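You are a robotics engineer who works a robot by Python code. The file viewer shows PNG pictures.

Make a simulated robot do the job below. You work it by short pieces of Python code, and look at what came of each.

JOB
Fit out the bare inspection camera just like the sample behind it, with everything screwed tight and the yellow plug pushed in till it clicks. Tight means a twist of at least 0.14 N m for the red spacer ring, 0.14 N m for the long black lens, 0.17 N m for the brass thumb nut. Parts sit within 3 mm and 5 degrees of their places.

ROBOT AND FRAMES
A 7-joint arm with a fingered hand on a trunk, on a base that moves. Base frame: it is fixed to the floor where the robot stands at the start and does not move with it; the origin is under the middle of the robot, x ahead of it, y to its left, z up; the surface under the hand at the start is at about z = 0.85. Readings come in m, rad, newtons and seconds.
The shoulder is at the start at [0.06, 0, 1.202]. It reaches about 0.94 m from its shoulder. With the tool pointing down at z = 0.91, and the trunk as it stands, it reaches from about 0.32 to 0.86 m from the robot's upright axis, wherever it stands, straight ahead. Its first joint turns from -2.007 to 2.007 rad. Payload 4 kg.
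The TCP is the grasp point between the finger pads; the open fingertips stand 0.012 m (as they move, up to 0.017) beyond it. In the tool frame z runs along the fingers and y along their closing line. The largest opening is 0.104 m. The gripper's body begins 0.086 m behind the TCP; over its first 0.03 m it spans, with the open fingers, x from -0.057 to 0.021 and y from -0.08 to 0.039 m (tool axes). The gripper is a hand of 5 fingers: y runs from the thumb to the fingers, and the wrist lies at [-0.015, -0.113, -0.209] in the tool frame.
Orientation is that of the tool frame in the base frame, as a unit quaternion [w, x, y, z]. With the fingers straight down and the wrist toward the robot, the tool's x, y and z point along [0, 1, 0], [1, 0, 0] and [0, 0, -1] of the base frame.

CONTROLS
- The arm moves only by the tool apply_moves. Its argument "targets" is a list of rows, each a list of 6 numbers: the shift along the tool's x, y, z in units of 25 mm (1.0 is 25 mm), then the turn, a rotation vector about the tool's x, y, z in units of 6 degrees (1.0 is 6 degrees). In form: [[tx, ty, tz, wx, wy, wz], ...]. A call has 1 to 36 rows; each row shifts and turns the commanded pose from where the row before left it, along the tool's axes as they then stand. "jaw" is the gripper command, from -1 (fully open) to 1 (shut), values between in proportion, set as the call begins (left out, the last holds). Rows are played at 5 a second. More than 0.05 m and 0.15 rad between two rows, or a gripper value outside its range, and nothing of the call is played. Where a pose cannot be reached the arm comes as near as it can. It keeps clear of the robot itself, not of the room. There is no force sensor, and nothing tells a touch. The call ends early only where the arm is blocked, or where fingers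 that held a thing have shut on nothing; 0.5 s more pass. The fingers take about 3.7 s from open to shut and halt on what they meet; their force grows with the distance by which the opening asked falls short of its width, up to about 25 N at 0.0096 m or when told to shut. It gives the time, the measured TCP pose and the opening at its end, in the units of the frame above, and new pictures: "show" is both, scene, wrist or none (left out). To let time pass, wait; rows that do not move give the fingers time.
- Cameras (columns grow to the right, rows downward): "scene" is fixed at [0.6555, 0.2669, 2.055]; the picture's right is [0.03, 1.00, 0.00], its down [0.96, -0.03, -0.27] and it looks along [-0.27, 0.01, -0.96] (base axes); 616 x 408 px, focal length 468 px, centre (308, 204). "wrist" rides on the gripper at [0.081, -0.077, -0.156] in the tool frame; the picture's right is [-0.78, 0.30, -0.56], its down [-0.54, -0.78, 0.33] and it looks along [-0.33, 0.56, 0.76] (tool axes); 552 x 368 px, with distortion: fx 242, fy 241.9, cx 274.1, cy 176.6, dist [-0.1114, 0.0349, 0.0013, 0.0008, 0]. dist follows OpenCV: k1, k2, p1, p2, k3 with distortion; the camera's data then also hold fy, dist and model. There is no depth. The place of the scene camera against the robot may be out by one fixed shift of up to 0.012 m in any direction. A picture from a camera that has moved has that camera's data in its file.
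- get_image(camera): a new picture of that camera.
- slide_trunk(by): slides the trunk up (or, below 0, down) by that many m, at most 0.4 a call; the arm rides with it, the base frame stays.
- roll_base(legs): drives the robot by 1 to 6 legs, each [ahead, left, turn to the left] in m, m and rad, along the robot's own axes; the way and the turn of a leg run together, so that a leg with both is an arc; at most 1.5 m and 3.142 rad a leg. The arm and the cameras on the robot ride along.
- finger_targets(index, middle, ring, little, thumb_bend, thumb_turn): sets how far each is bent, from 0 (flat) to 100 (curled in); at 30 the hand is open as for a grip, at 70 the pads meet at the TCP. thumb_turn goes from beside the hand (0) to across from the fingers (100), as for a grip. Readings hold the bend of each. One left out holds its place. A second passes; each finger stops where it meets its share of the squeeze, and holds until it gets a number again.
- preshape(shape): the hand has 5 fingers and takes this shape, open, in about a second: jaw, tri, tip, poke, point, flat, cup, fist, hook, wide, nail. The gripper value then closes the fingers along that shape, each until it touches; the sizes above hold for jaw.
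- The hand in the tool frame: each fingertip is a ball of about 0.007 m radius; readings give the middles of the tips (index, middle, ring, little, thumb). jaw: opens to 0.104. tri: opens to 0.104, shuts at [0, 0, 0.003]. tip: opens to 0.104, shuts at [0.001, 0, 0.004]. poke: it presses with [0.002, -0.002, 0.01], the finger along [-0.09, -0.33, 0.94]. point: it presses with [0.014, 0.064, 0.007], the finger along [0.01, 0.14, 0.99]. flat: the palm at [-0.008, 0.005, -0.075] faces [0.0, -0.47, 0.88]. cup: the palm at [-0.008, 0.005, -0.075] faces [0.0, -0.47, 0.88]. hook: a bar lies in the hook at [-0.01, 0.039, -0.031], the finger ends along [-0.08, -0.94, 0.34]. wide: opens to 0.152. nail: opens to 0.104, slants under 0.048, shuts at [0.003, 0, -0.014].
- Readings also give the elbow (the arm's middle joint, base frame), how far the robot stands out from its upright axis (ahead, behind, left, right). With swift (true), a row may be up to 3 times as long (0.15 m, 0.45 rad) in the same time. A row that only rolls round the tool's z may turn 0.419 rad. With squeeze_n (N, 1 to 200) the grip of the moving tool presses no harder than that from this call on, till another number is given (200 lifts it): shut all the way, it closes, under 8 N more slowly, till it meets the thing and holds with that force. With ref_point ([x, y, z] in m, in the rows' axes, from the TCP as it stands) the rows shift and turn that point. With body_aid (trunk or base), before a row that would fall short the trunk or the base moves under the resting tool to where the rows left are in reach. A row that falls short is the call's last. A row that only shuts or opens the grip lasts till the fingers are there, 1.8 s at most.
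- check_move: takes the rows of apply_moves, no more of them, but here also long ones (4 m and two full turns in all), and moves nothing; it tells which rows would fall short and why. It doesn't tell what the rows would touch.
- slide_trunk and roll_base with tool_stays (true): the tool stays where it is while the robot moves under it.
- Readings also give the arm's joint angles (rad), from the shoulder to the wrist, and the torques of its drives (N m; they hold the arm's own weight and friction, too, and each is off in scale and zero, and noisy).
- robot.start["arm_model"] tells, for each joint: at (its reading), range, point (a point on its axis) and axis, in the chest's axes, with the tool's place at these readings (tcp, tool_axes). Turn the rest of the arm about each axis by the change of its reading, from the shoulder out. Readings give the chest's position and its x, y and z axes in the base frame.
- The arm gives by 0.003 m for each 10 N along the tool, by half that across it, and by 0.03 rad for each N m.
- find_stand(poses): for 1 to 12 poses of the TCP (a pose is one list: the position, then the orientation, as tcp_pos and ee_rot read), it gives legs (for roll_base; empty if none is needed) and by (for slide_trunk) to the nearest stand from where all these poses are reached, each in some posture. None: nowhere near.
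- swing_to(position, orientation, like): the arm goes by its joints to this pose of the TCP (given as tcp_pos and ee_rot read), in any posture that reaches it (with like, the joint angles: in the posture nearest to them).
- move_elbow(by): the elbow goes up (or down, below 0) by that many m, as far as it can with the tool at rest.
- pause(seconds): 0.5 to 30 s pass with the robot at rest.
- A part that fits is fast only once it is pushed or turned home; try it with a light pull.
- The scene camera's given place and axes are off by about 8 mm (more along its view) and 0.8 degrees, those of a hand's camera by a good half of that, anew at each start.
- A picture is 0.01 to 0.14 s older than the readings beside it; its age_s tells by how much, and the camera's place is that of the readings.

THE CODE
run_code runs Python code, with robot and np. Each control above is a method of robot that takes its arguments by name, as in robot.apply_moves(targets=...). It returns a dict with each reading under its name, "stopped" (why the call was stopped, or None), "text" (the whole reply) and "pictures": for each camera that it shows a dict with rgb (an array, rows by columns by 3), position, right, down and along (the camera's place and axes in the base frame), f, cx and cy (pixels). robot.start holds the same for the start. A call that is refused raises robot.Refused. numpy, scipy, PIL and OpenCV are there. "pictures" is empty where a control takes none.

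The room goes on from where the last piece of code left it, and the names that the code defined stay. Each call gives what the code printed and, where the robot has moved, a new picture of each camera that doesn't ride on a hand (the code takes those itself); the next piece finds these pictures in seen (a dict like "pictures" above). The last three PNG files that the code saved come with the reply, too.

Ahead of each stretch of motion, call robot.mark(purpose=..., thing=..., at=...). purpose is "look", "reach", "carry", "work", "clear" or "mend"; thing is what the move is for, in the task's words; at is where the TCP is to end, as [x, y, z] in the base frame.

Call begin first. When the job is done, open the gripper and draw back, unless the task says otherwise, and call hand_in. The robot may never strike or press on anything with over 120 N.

Request:
begin()

```text
The code runs in /workdir/runs/start0.
clock: 0.0
tcp_pos: [0.4625, 0.1116, 1.1554]
ee_rot: [0.0, 0.707, 0.707, 0.0]
finger_gap: 0.1037
shape: jaw
bend: [30.0, 30.0, 30.0, 30.0, 30.0, 97.0]
fingertips: [[0.0062, 0.0573, 0.0025], [-0.0117, 0.0592, 0.004], [-0.0282, 0.0588, -0.0004], [-0.043, 0.0564, -0.0189], [0.0002, -0.0587, 0.0023]]
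joint angles: [-0.332, 0.026, -0.009, 2.112, -0.478, 0.426, 0.702]
joint torques: [-0.6, -6.6, 0.83, -7.94, -0.21, -0.72, 0.02]
elbow: [0.0655, 0.0045, 1.5539]
trunk travel left (down, up): [-0.782, 0.208]
robot x, y, heading: [0.0024, 0.002, -0.004]
stands out: [0.539, 0.276, 0.276, 0.276]
chest position: [0.0009, 0.0007, 1.2028]
chest axes: [[1.0, 0.0, -0.0007], [0.0, 1.0, -0.0009], [0.0007, 0.0009, 1.0]]
at 0 s; pictures: scene
```

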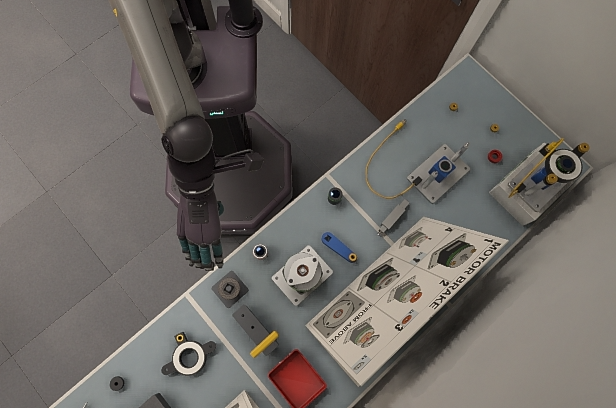

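```python
from PIL import Image
import cv2, json
s=robot.start
for k,v in s.items():
    if k not in('pictures','text'): print(k,v)
print(s['pictures'].keys())
p=robot.get_image(camera='scene')['pictures']['scene']
print({k:v for k,v in p.items() if k!='rgb'})
im=Image.fromarray(p['rgb'])
im.crop((340,60,616,260)).resize((1380,1000),Image.LANCZOS).save('a.png')
im.crop((130,170,430,408)).resize((1350,1071),Image.LANCZOS).save('b.png')
w=robot.get_image(camera='wrist')['pictures']['wrist']
print({k:v for k,v in w.items() if k!='rgb'})
Image.fromarray(w['rgb']).resize((1104,736),Image.LANCZOS).save('c.png')
```

```text
stopped None
clock 0.0
tcp_pos [0.4625, 0.1116, 1.1554]
ee_rot [0.0, 0.707, 0.707, 0.0]
finger_gap 0.1037
shape jaw
bend [30.0, 30.0, 30.0, 30.0, 30.0, 97.0]
fingertips [[0.0062, 0.0573, 0.0025], [-0.0117, 0.0592, 0.004], [-0.0282, 0.0588, -0.0004], [-0.043, 0.0564, -0.0189], [0.0002, -0.0587, 0.0023]]
joint angles [-0.332, 0.026, -0.009, 2.112, -0.478, 0.426, 0.702]
joint torques [-0.6, -6.6, 0.83, -7.94, -0.21, -0.72, 0.02]
elbow [0.0655, 0.0045, 1.5539]
trunk travel left (down, up) [-0.782, 0.208]
robot x, y, heading [0.0024, 0.002, -0.004]
stands out [0.539, 0.276, 0.276, 0.276]
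chest position [0.0009, 0.0007, 1.2028]
chest axes [[1.0, 0.0, -0.0007], [0.0, 1.0, -0.0009], [0.0007, 0.0009, 1.0]]
arm_model {'at': [-0.33109, 0.02618, -0.0096, 2.11237, -0.47822, 0.42551, 0.70127], 'range': [[-1.95477, 1.95477], [-0.31416, 2.70526], [-2.56563, 2.56563], [0.03491, 2.6529], [-2.86234, 2.86234], [-2.00713, 2.00713], [-3.00197, 3.00197]], 'point': [[0.0592, -0.001, -0.0998], [0.0591, -0.0011, 0.0002], [0.0616, -0.0003, 0.1051], [0.0675, 0.0016, 0.35], [0.1572, 0.0315, 0.2899], [0.3476, 0.095, 0.1621], [0.3898, 0.095, 0.1063]], 'axis': [[0.0007, 0.0009, -1.0], [-0.325, 0.9457, 0.0006], [0.024, 0.0076, 0.9997], [-0.3159, 0.9488, 0.0004], [0.8004, 0.2667, -0.5369], [-0.5149, 0.7644, -0.3879], [0.6024, 0.0007, -0.7982]], 'slides': [False, False, False, False, False, False, False], 'tcp': [0.4613, 0.1101, -0.047], 'tool_axes': [[0.0, 1.0, 0.0009], [1.0, 0.0, 0.0007], [0.0007, 0.0009, -1.0]]}
dict_keys(['scene', 'wrist'])
{'position': array([0.6555, 0.2669, 2.055 ]), 'right': array([0.03  , 0.9996, 0.    ]), 'down': array([ 0.9616, -0.0288, -0.2728]), 'along': array([-0.2727,  0.0082, -0.9621]), 'f': 468.1, 'cx': 308.0, 'cy': 204.0, 'age_s': 0.022}
{'position': array([0.3857, 0.1921, 1.3098]), 'right': array([ 0.2958, -0.7764,  0.5565]), 'down': array([-0.778 , -0.5338, -0.3313]), 'along': array([ 0.5543, -0.335 , -0.762 ]), 'f': 242.0, 'cx': 274.1, 'cy': 176.6, 'fy': 241.9, 'dist': array([-0.1114,  0.0349,  0.0013,  0.0008,  0.    ]), 'model': 'radial', 'age_s': 0.046}
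at 0 s; pictures: a.png, b.png, c.png
```

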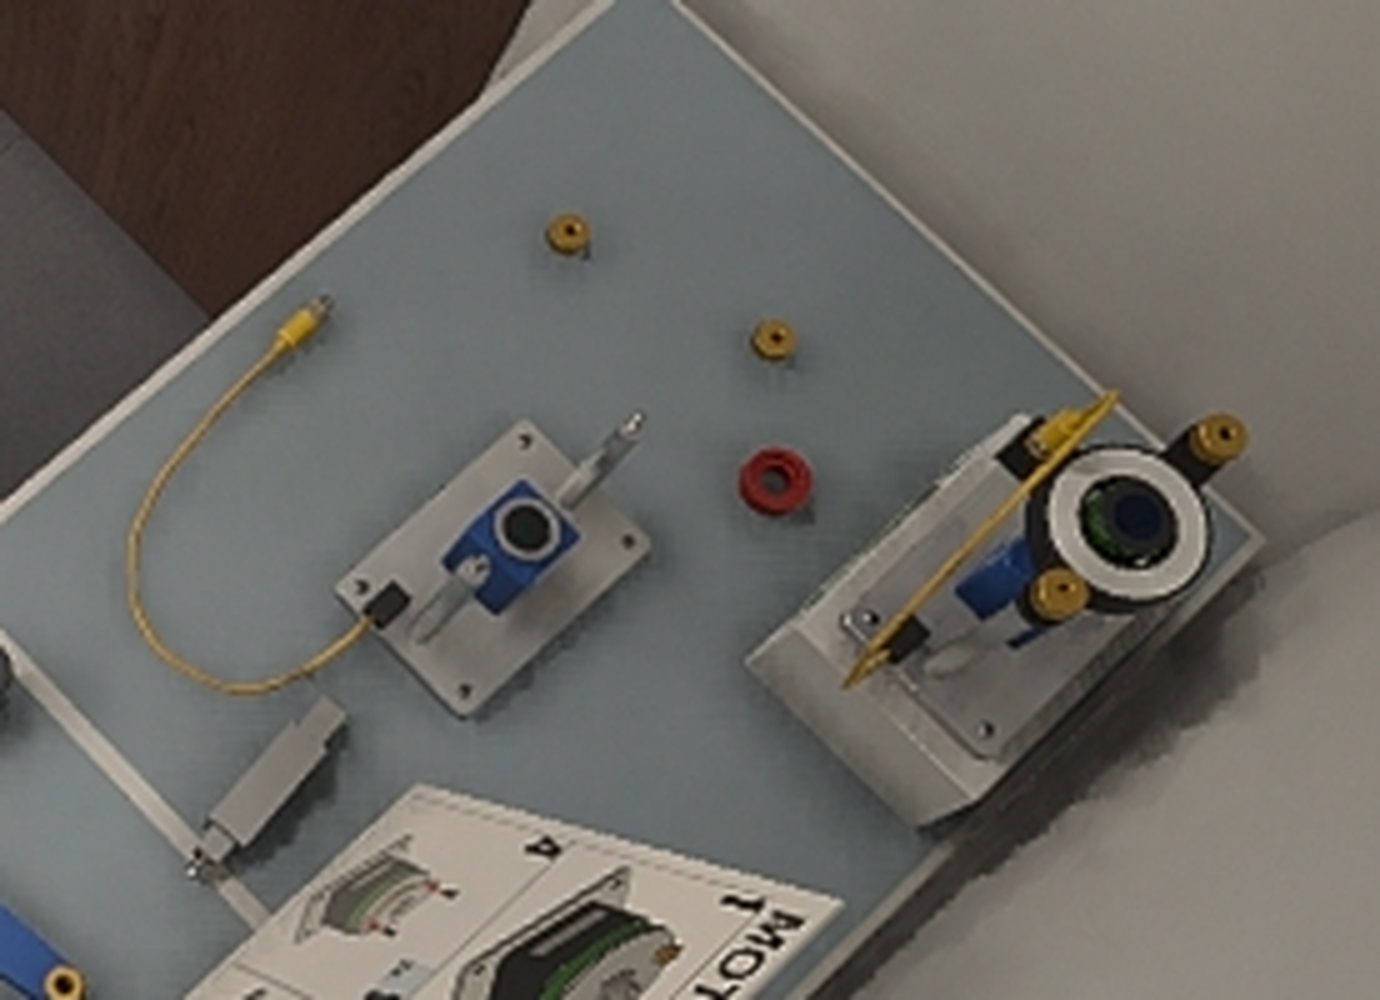

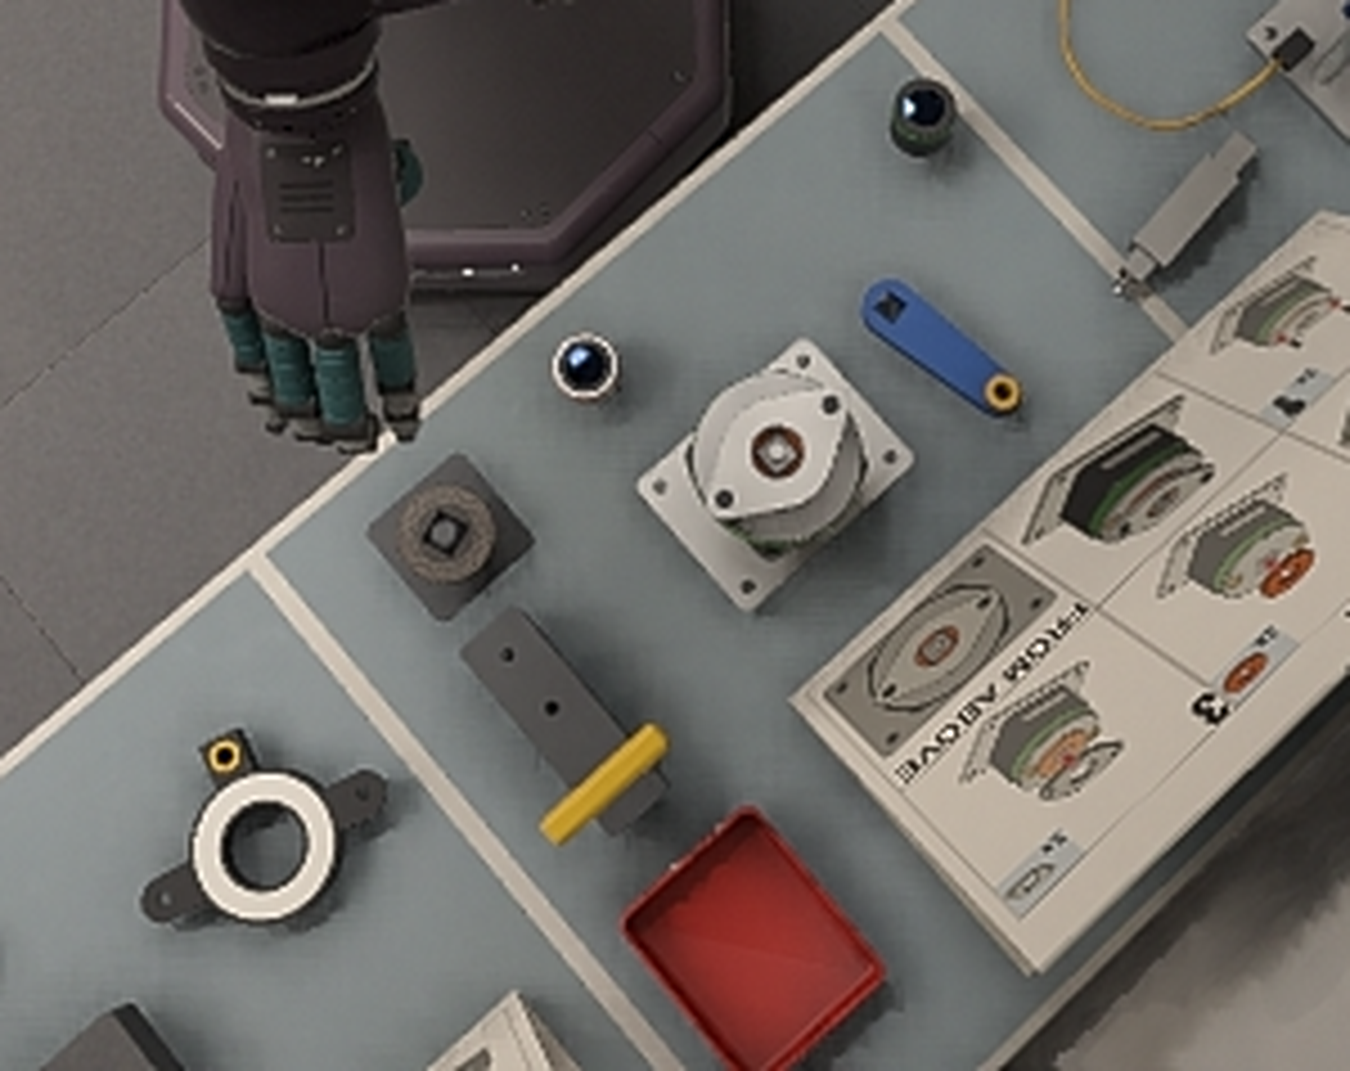

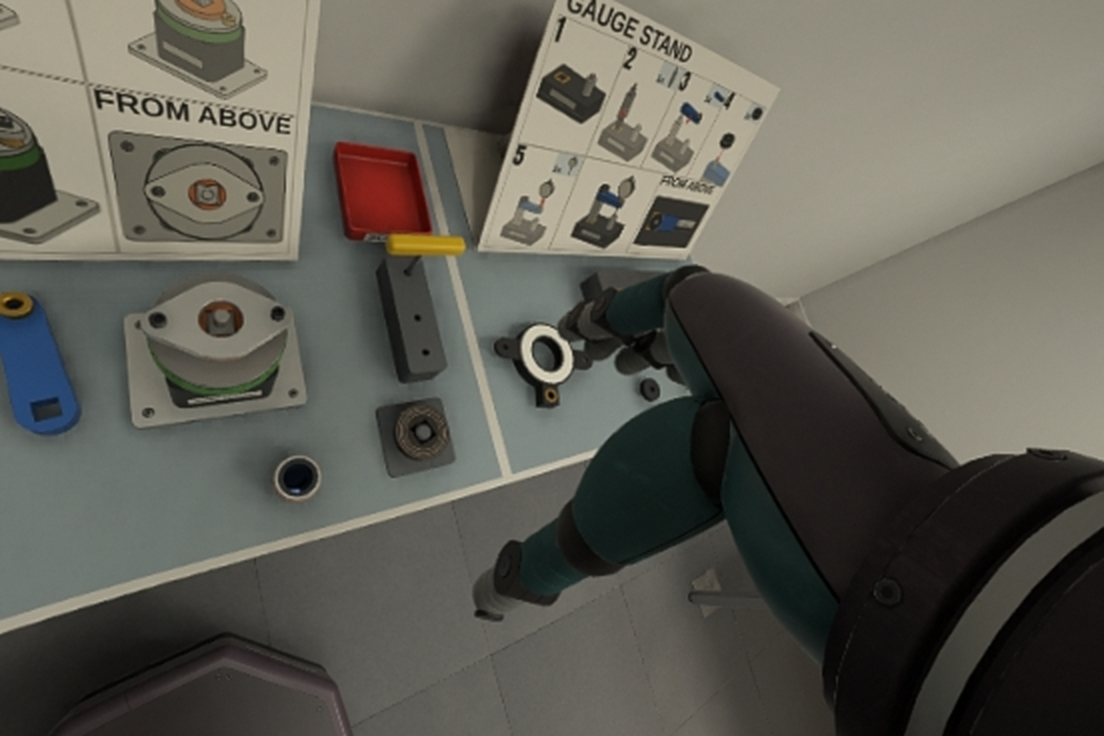

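```python
from scipy.spatial.transform import Rotation as Rot
def ray(p,u,v):
    if 'dist' in p:
        K=np.array([[p['f'],0,p['cx']],[0,p['fy'],p['cy']],[0,0,1]])
        x,y=cv2.undistortPointsIter(np.array([[[u,v]]],float),K,np.array(p['dist']),None,None,(3,100,1e-9))[0,0]
    else:
        x,y=(u-p['cx'])/p['f'],(v-p['cy'])/p['f']
    d=p['along']+x*p['right']+y*p['down']
    return np.array(p['position']),d/np.linalg.norm(d)
def onz(p,u,v,z):
    o,d=ray(p,u,v); return o+d*(z-o[2])/d[2]
def proj(p,X):
    X=np.atleast_2d(X)-p['position']
    M=np.linalg.inv(np.array([p['right'],p['down'],p['along']]).T)
    c=X@M.T
    x,y=c[:,0]/c[:,2],c[:,1]/c[:,2]
    if 'dist' in p:
        k1,k2,p1,p2,k3=p['dist'];r2=x*x+y*y
        f=1+k1*r2+k2*r2**2+k3*r2**3
        x,y=x*f+2*p1*x*y+p2*(r2+2*x*x),y*f+p1*(r2+2*y*y)+2*p2*x*y
        return np.c_[p['cx']+p['f']*x,p['cy']+p['fy']*y]
    return np.c_[p['cx']+p['f']*x,p['cy']+p['f']*y]
np.set_printoptions(precision=4,suppress=True,linewidth=160)
S0=p;W0=w
for n,(u,v,z) in dict(corner=(469,54,.85),edge=(50,407,.85),back=(593,168,.85),nut1=(453.7,106.5,.865),nut2=(494.7,128,.865),red=(495,156,.865),cam=(445,165.5,.91),lens=(335,194,.91),short=(260,251,.88),light=(188.7,358,.87),plug=(400,126,.855),pl1=(445,143.5,.855),pl2=(471,168.6,.855),pl3=(432,204,.855),pl4=(406,177,.855),samp=(566,164,1.05)).items():
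    print(n,onz(S0,u,v,z))
print(onz(W0,148.5,239,.88),onz(W0,273,176,.87))
# average for denoise
acc=[robot.get_image(camera='scene')['pictures']['scene']['rgb'].astype(float) for i in range(8)]
A=np.mean(acc,0); print(np.std(acc,0).mean())
im=Image.fromarray(np.clip(A*1.3,0,255).astype(np.uint8))
im.crop((480,120,610,235)).resize((1300,1150),Image.BICUBIC).save('a.png')
im.crop((355,100,485,215)).resize((1300,1150),Image.BICUBIC).save('b.png')
im.resize((1540,1020),Image.BICUBIC).save('c.png')
```

```text
corner [-0.1305  0.7646  0.85  ]
edge [ 0.798  -0.3524  0.85  ]
back [0.235  1.0595 0.85  ]
nut1 [0.046  0.6946 0.865 ]
nut2 [0.115  0.8005 0.865 ]
red [0.1978 0.7898 0.865 ]
cam [0.2375 0.6363 0.91  ]
lens [0.3065 0.3465 0.91  ]
short [0.4427 0.1515 0.88  ]
light [ 0.6961 -0.0215  0.87  ]
plug [0.0965 0.5411 0.855 ]
pl1 [0.1529 0.6611 0.855 ]
pl2 [0.2285 0.7238 0.855 ]
pl3 [0.3253 0.6074 0.855 ]
pl4 [0.2473 0.5448 0.855 ]
samp [0.2933 0.8681 1.05  ]
[0.4556 0.1699 0.88  ] [0.7052 0.002  0.87  ]
0.6904330320382626
at 0 s; pictures: a.png, b.png, c.png
```

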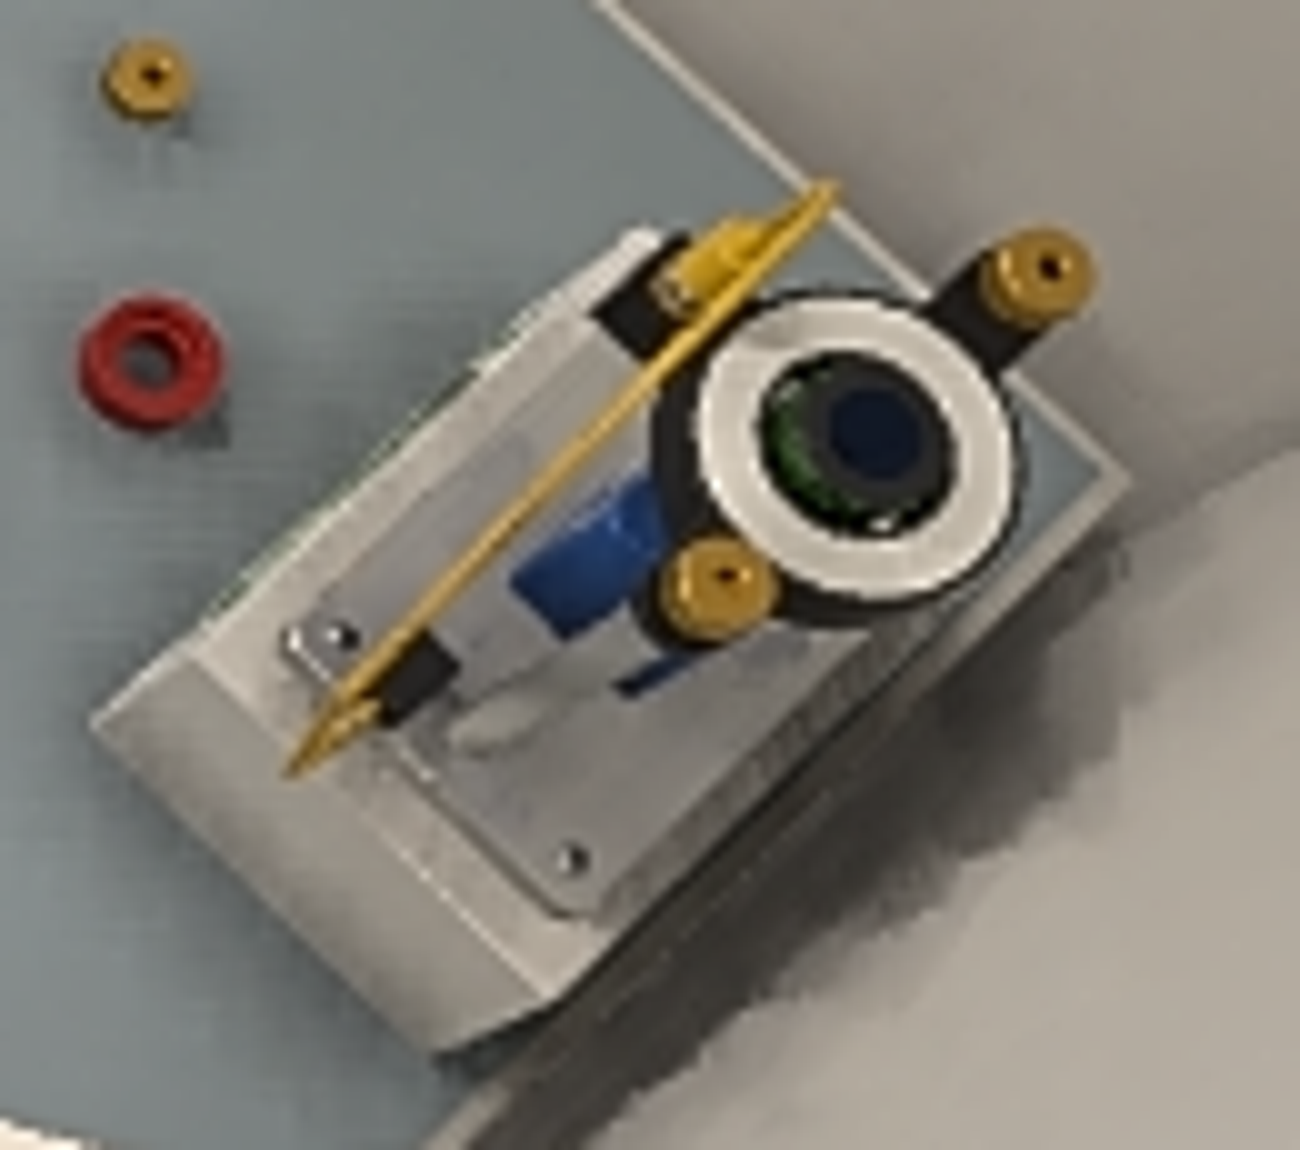

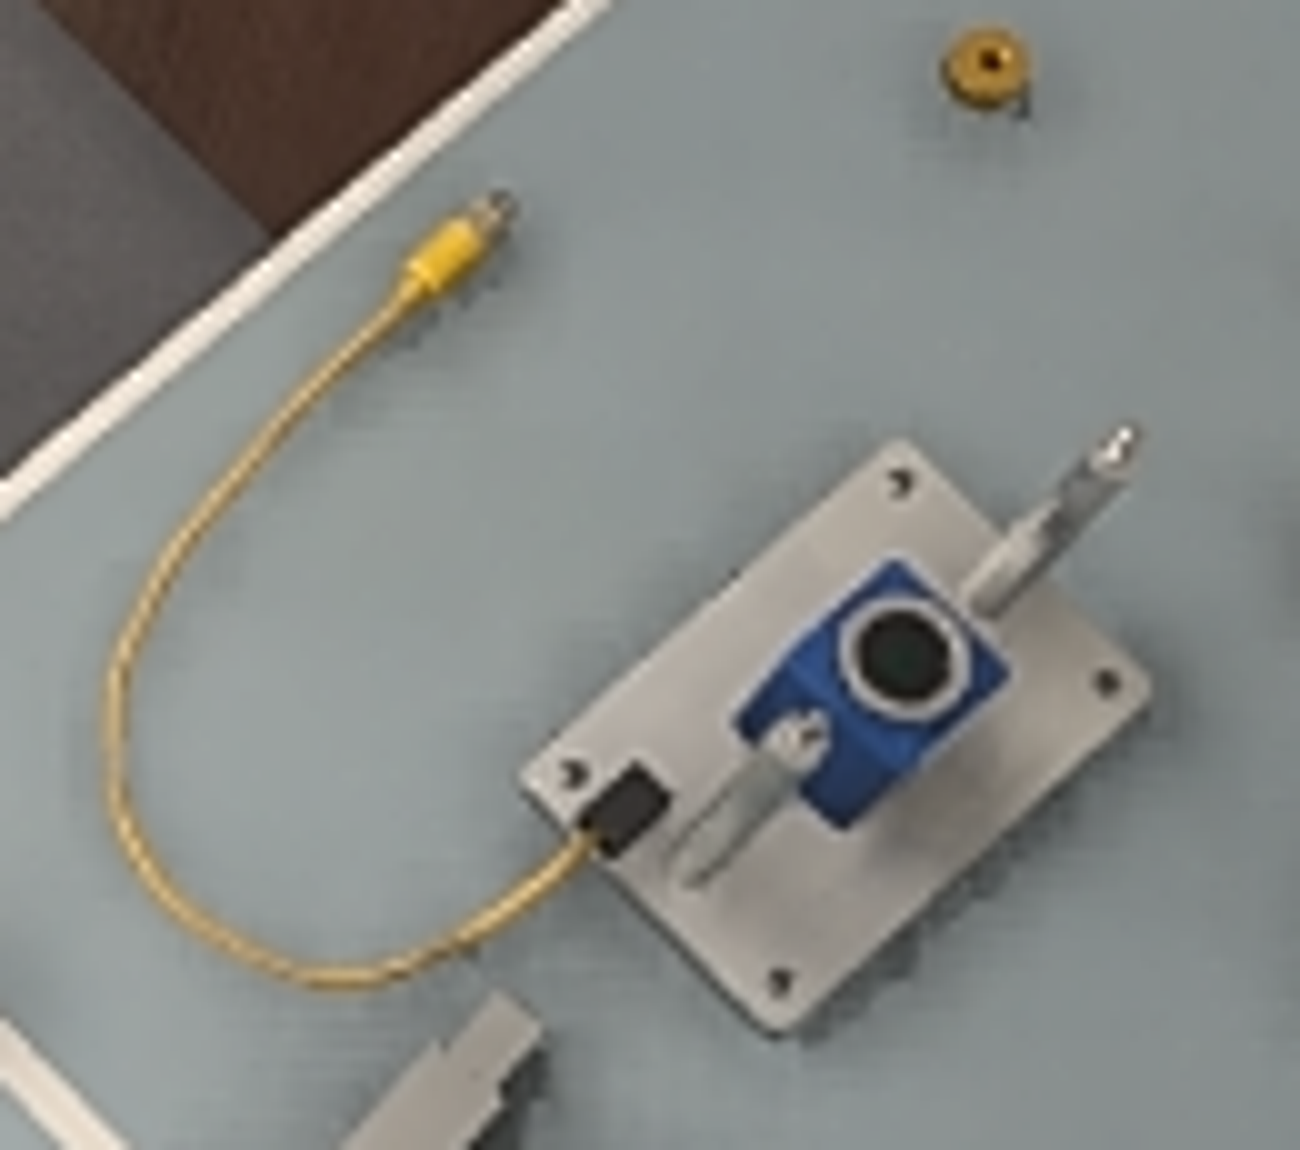

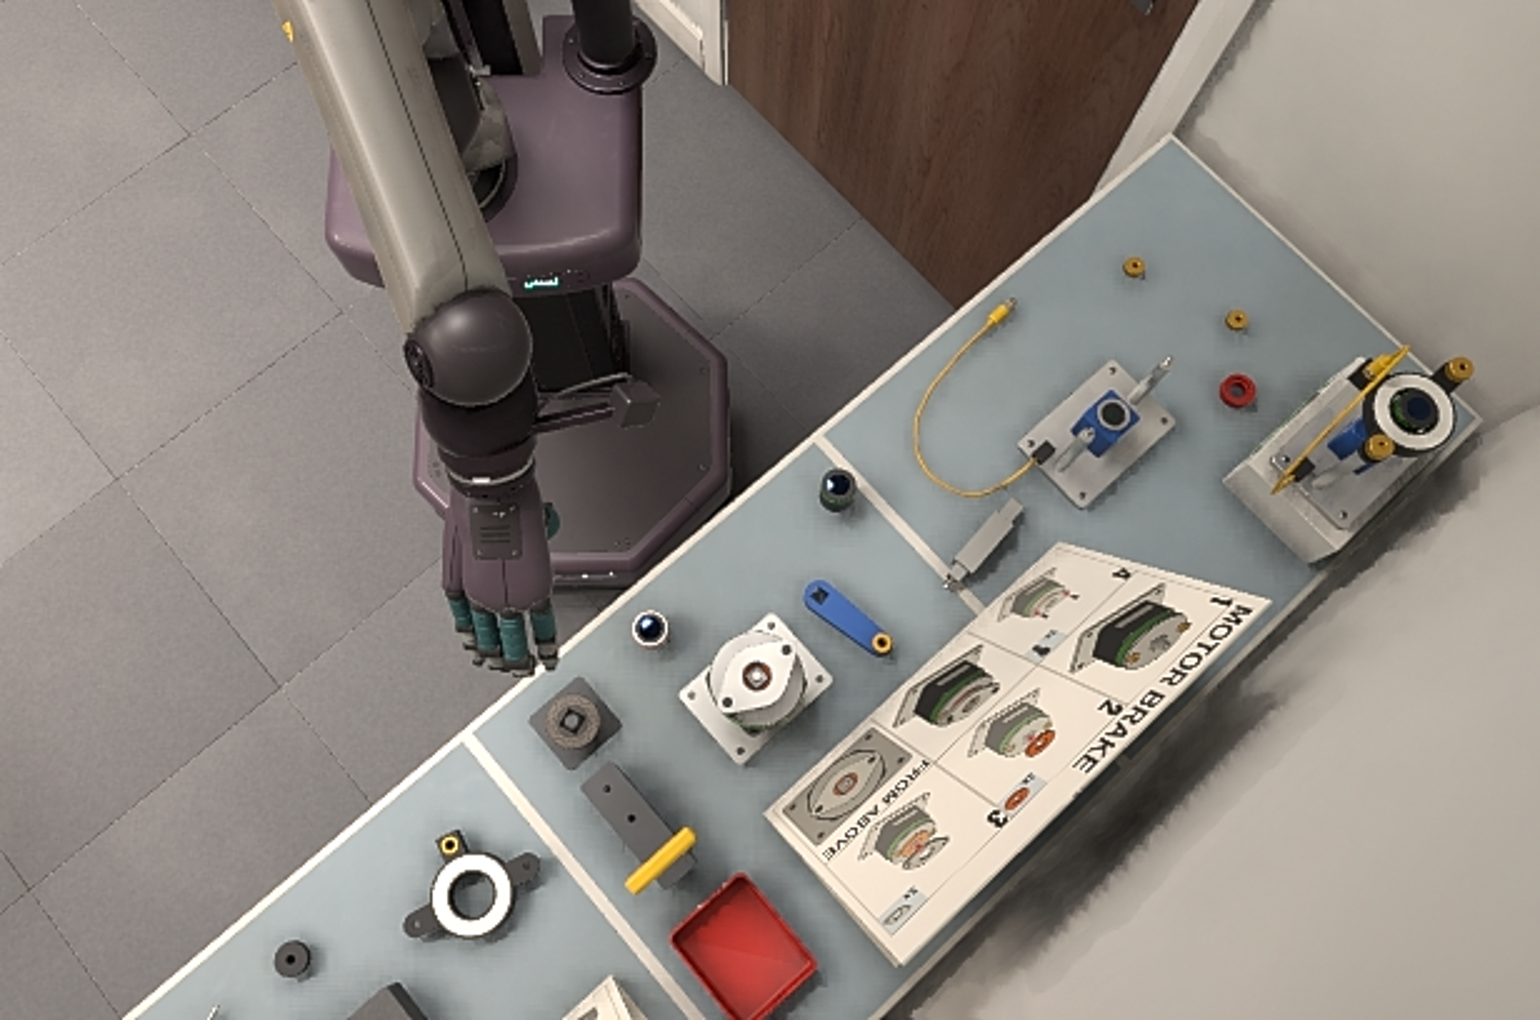

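```python
from scipy.optimize import least_squares
AM=robot.start['arm_model']
JP=np.array(AM['point']);JA=np.array(AM['axis']);JA/=np.linalg.norm(JA,axis=1)[:,None];J0=np.array(AM['at']);JR=np.array(AM['range'])
T0p=np.array(AM['tcp']);T0R=np.array(AM['tool_axes']).T
def fk(q,full=False):
    R=np.eye(3);t=np.zeros(3);pts=[];axs=[]
    for i in range(7):
        pts.append(R@JP[i]+t);axs.append(R@JA[i])
        Ri=Rot.from_rotvec(JA[i]*(q[i]-J0[i])).as_matrix()
        t=t+R@(JP[i]-Ri@JP[i]);R=R@Ri
    if full: return R@T0p+t,R@T0R,np.array(pts),np.array(axs)
    return R@T0p+t,R@T0R
def ik(p,R,q0,it=60):
    q=np.array(q0,float)
    for k in range(it):
        pp,RR,pts,axs=fk(q,True)
        e=np.r_[p-pp,0.3*Rot.from_matrix(R@RR.T).as_rotvec()]
        if np.linalg.norm(e)<1e-4: break
        J=np.r_[np.cross(axs,pp-pts).T,0.3*axs.T]
        dq=J.T@np.linalg.solve(J@J.T+1e-4*np.eye(6),e)
        dq*=min(1,0.3/np.abs(dq).max())
        q=np.clip(q+dq,JR[:,0],JR[:,1])
    return q,np.linalg.norm(e)
TH=np.radians(39.7)
def Rz(a): return Rot.from_rotvec([0,0,a]).as_matrix()
RB=Rz(TH)
def B(a,b,z): return RB@np.array([a,b,z])
def toB(X): return np.array(X)@RB
RD=np.array([[0,1,0],[1,0,0],[0,0,-1.]]).T
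def Ryaw(deg): return Rz(TH+np.radians(deg))@RD
for n,(u,v,z) in dict(door1=(290,34,0),door2=(380,122,0),corner=(469,54,.85),back=(593,168,.85),postBL=(423.5,217,.86),postBR=(306,325,.86),pTL=(508,240,1.15),pTR=(360,385,1.15),box1=(489,192,.85),box2=(524,226,.85),nut1=(453.7,106.5,.865),nut2=(494.7,128,.865),red=(495,156,.865),cam=(445,165.5,.91),lens=(335,194,.91),light=(188.7,358,.87),plug=(400,126,.855),pl1=(445,148.3,.858),pl2=(465.5,168.3,.858),pl3=(433,198,.858),pl4=(412.3,177.3,.858)).items():
    print(n,toB(onz(S0,u,v,z)))
print(robot.start['text'][:200])
q0=np.array(robot.start['joint angles'])
def yawrange(P,base,head,dz):
    Rc=Rz(head);pc=np.array([base[0],base[1],1.2028+dz])
    q,e=ik(Rc.T@(P-pc),Rc.T@Ryaw(0),q0,200);out=[]
    if e>1e-3: return None
    for sg in(1,-1):
        qq=q.copy();y=0
        while abs(y)<200:
            q2,e=ik(Rc.T@(P-pc),Rc.T@Ryaw(y+5*sg),qq)
            if e>1e-3 or np.abs(q2-qq).max()>0.6: break
            qq=q2;y+=5*sg
        out.append(y)
    return out,q.round(2)
for ab in[(0.02,0.12),(0.02,0.2)]:
  for dz in(0,0.1,0.2):
    print(ab,dz)
    for n,P in dict(cam=B(.589,.337,.93),nut=B(.589,.39,1.0),red=B(.657,.481,.865),lens=B(.457,.07,.9),light=B(.535,-.455,.87)).items():
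        print('  ',n,yawrange(P,B(*ab,0),TH+0.15,dz))
```

```text
door1 [-0.4968  0.6981  0.    ]
door2 [0.1597 0.7022 0.    ]
corner [0.388  0.6716 0.85  ]
back [0.8576 0.665  0.85  ]
postBL [0.6486 0.2153 0.86  ]
postBR [ 0.6506 -0.1986  0.86  ]
pTL [0.7978 0.2027 1.15  ]
pTR [ 0.8002 -0.1983  1.15  ]
box1 [0.7161 0.4008 0.85  ]
box2 [0.8412 0.4005 0.85  ]
nut1 [0.4791 0.505  0.865 ]
nut2 [0.5998 0.5425 0.865 ]
red [0.6567 0.4814 0.865 ]
cam [0.5892 0.3378 0.91  ]
lens [0.4571 0.0708 0.91  ]
light [ 0.5218 -0.4612  0.87  ]
plug [0.4199 0.3547 0.855 ]
pl1 [0.5502 0.3992 0.858 ]
pl2 [0.6278 0.3988 0.858 ]
pl3 [0.6284 0.2723 0.858 ]
pl4 [0.5505 0.2721 0.858 ]
clock: 0.0
tcp_pos: [0.4625, 0.1116, 1.1554]
ee_rot: [0.0, 0.707, 0.707, 0.0]
finger_gap: 0.1037
shape: jaw
bend: [30.0, 30.0, 30.0, 30.0, 30.0, 97.0]
fingertips: [[0.0062, 0.0573, 0.0025], [-0.0117, 
(0.02, 0.12) 0
   cam ([200, -155], array([-0.68,  0.91, -0.49,  1.76, -0.98, -0.03,  1.61]))
   nut ([175, -140], array([-0.52,  0.73, -0.16,  1.68, -0.9 ,  0.3 ,  1.4 ]))
   red ([110, -65], array([-0.52,  1.22, -0.08,  1.14, -0.91,  0.39,  1.45]))
   lens ([200, -200], array([-0.13,  0.88, -0.57,  2.29, -0.62, -0.75,  0.67]))
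   light None
(0.02, 0.12) 0.1
   cam ([200, -150], array([-0.83,  1.27, -0.69,  1.66, -0.74, -0.24,  1.66]))
   nut ([200, -140], array([-0.72,  1.  , -0.43,  1.64, -1.07,  0.06,  1.78]))
   red ([100, -50], array([-0.53,  1.47, -0.1 ,  0.97, -1.02,  0.35,  1.61]))
   lens ([200, -200], array([-0.25,  1.33, -0.62,  2.14, -0.41, -0.98,  0.79]))
   light None
(0.02, 0.12) 0.2
   cam ([155, -125], array([-0.84,  1.56, -0.7 ,  1.49, -0.49, -0.28,  1.6 ]))
   nut ([165, -125], array([-0.88,  1.36, -0.65,  1.52, -0.85, -0.13,  1.87]))
   red ([75, -30], array([-0.51,  1.76, -0.09,  0.66, -1.01,  0.37,  1.59]))
   lens ([200, -200], array([-0.3 ,  1.65, -0.58,  1.92, -0.23, -1.02,  0.84]))
   light None
(0.02, 0.2) 0
   cam ([200, -170], array([-0.56,  0.88, -0.53,  1.86, -0.76, -0.18,  1.26]))
   nut ([200, -160], array([-0.45,  0.67, -0.26,  1.82, -0.88,  0.13,  1.29]))
   red ([125, -90], array([-0.5 ,  1.15, -0.23,  1.35, -0.92,  0.18,  1.49]))
   lens ([200, -200], array([ 0.46,  0.79, -0.23,  2.19, -0.79, -0.6 ,  0.4 ]))
   light None
(0.02, 0.2) 0.1
   cam ([200, -165], array([-0.66,  1.23, -0.65,  1.77, -0.55, -0.37,  1.3 ]))
   nut ([200, -160], array([-0.73,  1.02, -0.62,  1.78, -0.85, -0.18,  1.55]))
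   red ([110, -75], array([-0.58,  1.42, -0.38,  1.19, -0.92,  0.08,  1.67]))
   lens ([200, -200], array([ 0.14,  1.24, -0.52,  2.05, -0.62, -0.94,  0.58]))
   light None
(0.02, 0.2) 0.2
   cam ([200, -160], array([-0.67,  1.53, -0.65,  1.59, -0.35, -0.43,  1.29]))
   nut ([200, -155], array([-0.79,  1.36, -0.69,  1.66, -0.58, -0.32,  1.52]))
   red ([90, -55], array([-0.59,  1.71, -0.45,  0.93, -0.74,  0.07,  1.64]))
   lens ([200, -200], array([ 0.05,  1.6 , -0.56,  1.84, -0.43, -1.04,  0.67]))
   light None
at 0 s; pictures: none, as the robot has not moved
```

```python
import pickle
LOG=[]
def pose(r):
    q=r['ee_rot'];return np.array(r['tcp_pos']),Rot.from_quat([q[1],q[2],q[3],q[0]]).as_matrix()
def snap(n=4,cam='wrist'):
    rs=[robot.get_image(camera=cam) for i in range(n)]
    p=dict(rs[-1]['pictures'][cam]);p['rgb']=np.mean([r['pictures'][cam]['rgb'].astype(np.float32) for r in rs],0)
    p['r']={k:v for k,v in rs[-1].items() if k not in('pictures','text')}
    LOG.append(p);p['id']=len(LOG)-1
    return p
def show(p,name,box=None,s=2.5,g=1.0,pts=None,gam=1.0):
    a=np.clip(255*(np.asarray(p['rgb'],float)/255*g)**gam,0,255).astype(np.uint8)
    if box is None: box=(0,0,a.shape[1],a.shape[0])
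    box=[int(round(b)) for b in box]
    im=Image.fromarray(a).crop(box);im=np.array(im.resize((int(im.width*s),int(im.height*s)),Image.BICUBIC))
    if pts is not None:
        for u,v in pts:
            if np.isfinite(u+v) and abs(u)<3000 and abs(v)<3000: cv2.circle(im,(int(round((u-box[0]+.5)*s-.5)),int(round((v-box[1]+.5)*s-.5))),1,(0,255,0),-1)
    if name: Image.fromarray(im).save(name)
    return im
th=TH+0.15
V=np.array([[np.sin(th),-(1-np.cos(th))],[1-np.cos(th),np.sin(th)]])/th
d=B(0.02,0.14,0)[:2];leg=np.linalg.solve(V,d)
end=B(0.02,0.14,0)+Rz(th)@np.array(robot.start['tcp_pos'])
robot.mark(purpose='reach',thing='red spacer ring',at=end.tolist())
r=robot.roll_base(legs=[[leg[0],leg[1],th]]);print(r['text'])
W1=snap();print(W1['r'].keys());show(W1,'a.png',g=1.4)
```

```text
clock: 2.7
tcp_pos: [0.1538, 0.538, 1.154]
ee_rot: [0.001, 0.359, 0.933, 0.0]
finger_gap: 0.1037
shape: jaw
bend: [30.0, 30.0, 30.0, 30.0, 30.0, 97.0]
fingertips: [[0.0062, 0.0573, 0.0025], [-0.0117, 0.0592, 0.004], [-0.0282, 0.0588, -0.0004], [-0.043, 0.0564, -0.0189], [0.0002, -0.0587, 0.0023]]
joint angles: [-0.332, 0.026, -0.01, 2.112, -0.48, 0.426, 0.702]
joint torques: [-0.91, -6.24, 1.08, -8.51, -0.25, -0.64, -0.02]
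elbow: [-0.0299, 0.1716, 1.5531]
trunk travel left (down, up): [-0.782, 0.208]
robot x, y, heading: [-0.0743, 0.1186, 0.842]
stands out: [0.539, 0.276, 0.276, 0.276]
chest position: [-0.0738, 0.1203, 1.2023]
chest axes: [[0.67, 0.7423, -0.0008], [-0.7423, 0.67, -0.0006], [0.0001, 0.001, 1.0]]
dict_keys(['stopped', 'taken'])
at 3 s; pictures: scene, a.png
```

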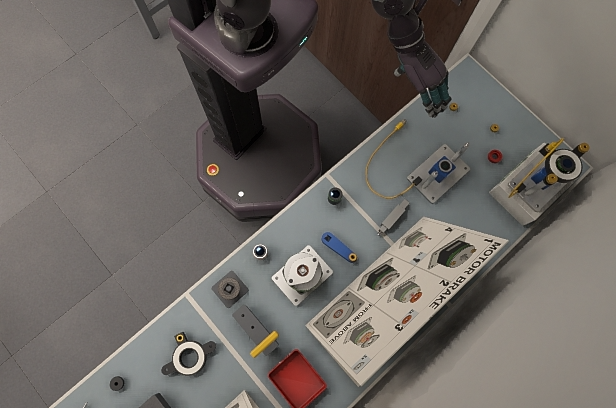

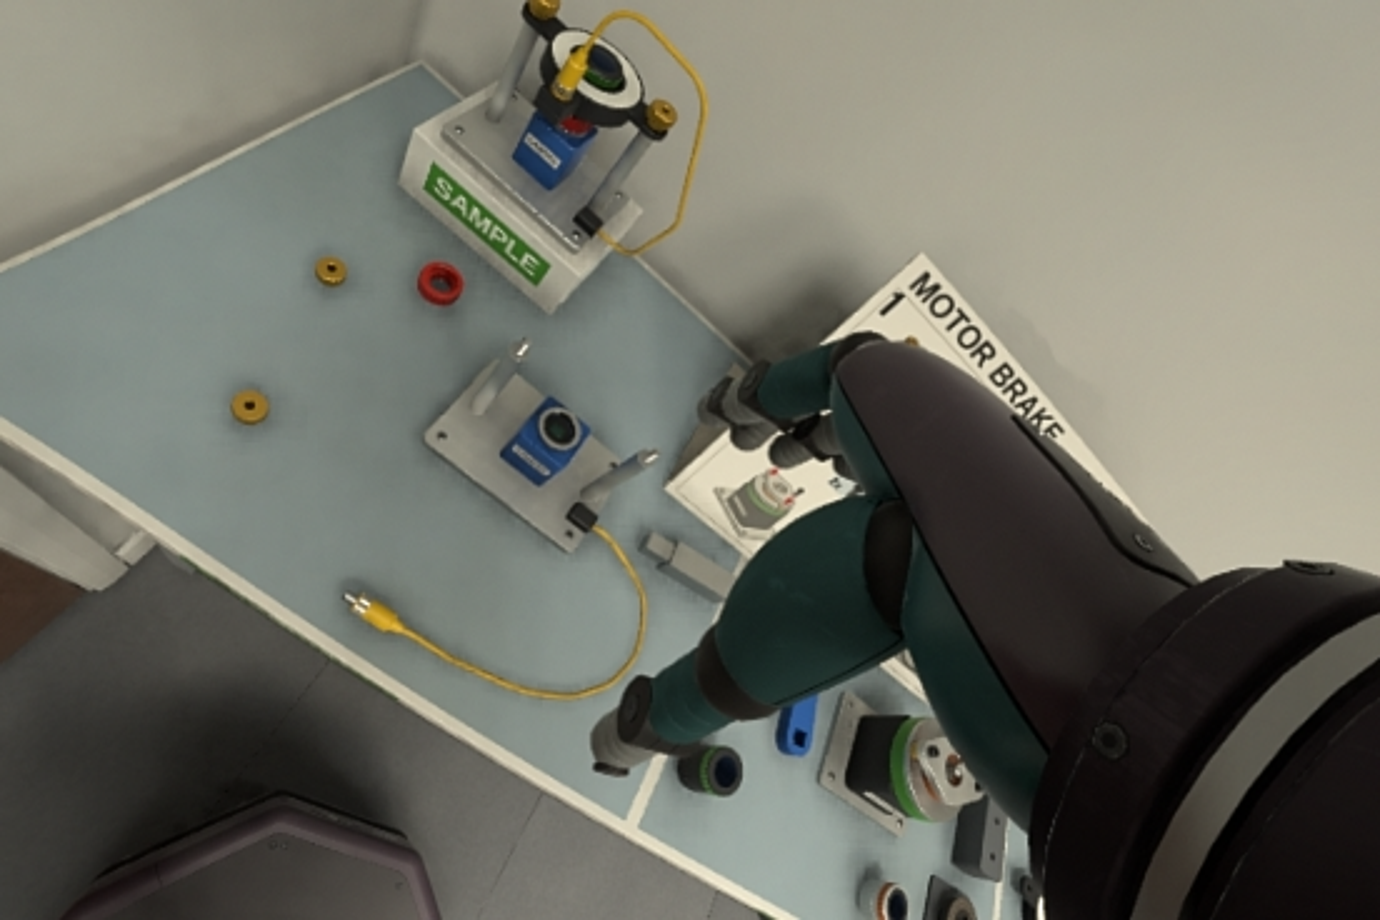

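```python
LAST=r;W1['r']=r;W0['r']=robot.start
print({k:v for k,v in W1.items() if k not in('rgb','r')})
show(W1,'a.png',(150,0,300,130),8,1.5)
show(W1,'b.png',(80,90,280,270),6,1.5)
```

```text
{'position': array([0.0408, 0.5347, 1.3123]), 'right': array([ 0.7734, -0.3003,  0.5584]), 'down': array([-0.1244, -0.9355, -0.3308]), 'along': array([ 0.6217,  0.1863, -0.7608]), 'f': 242.0, 'cx': 274.1, 'cy': 176.6, 'fy': 241.9, 'dist': array([-0.1114,  0.0349,  0.0013,  0.0008,  0.    ]), 'model': 'radial', 'age_s': 0.023, 'id': 0}
at 3 s; pictures: a.png, b.png
```

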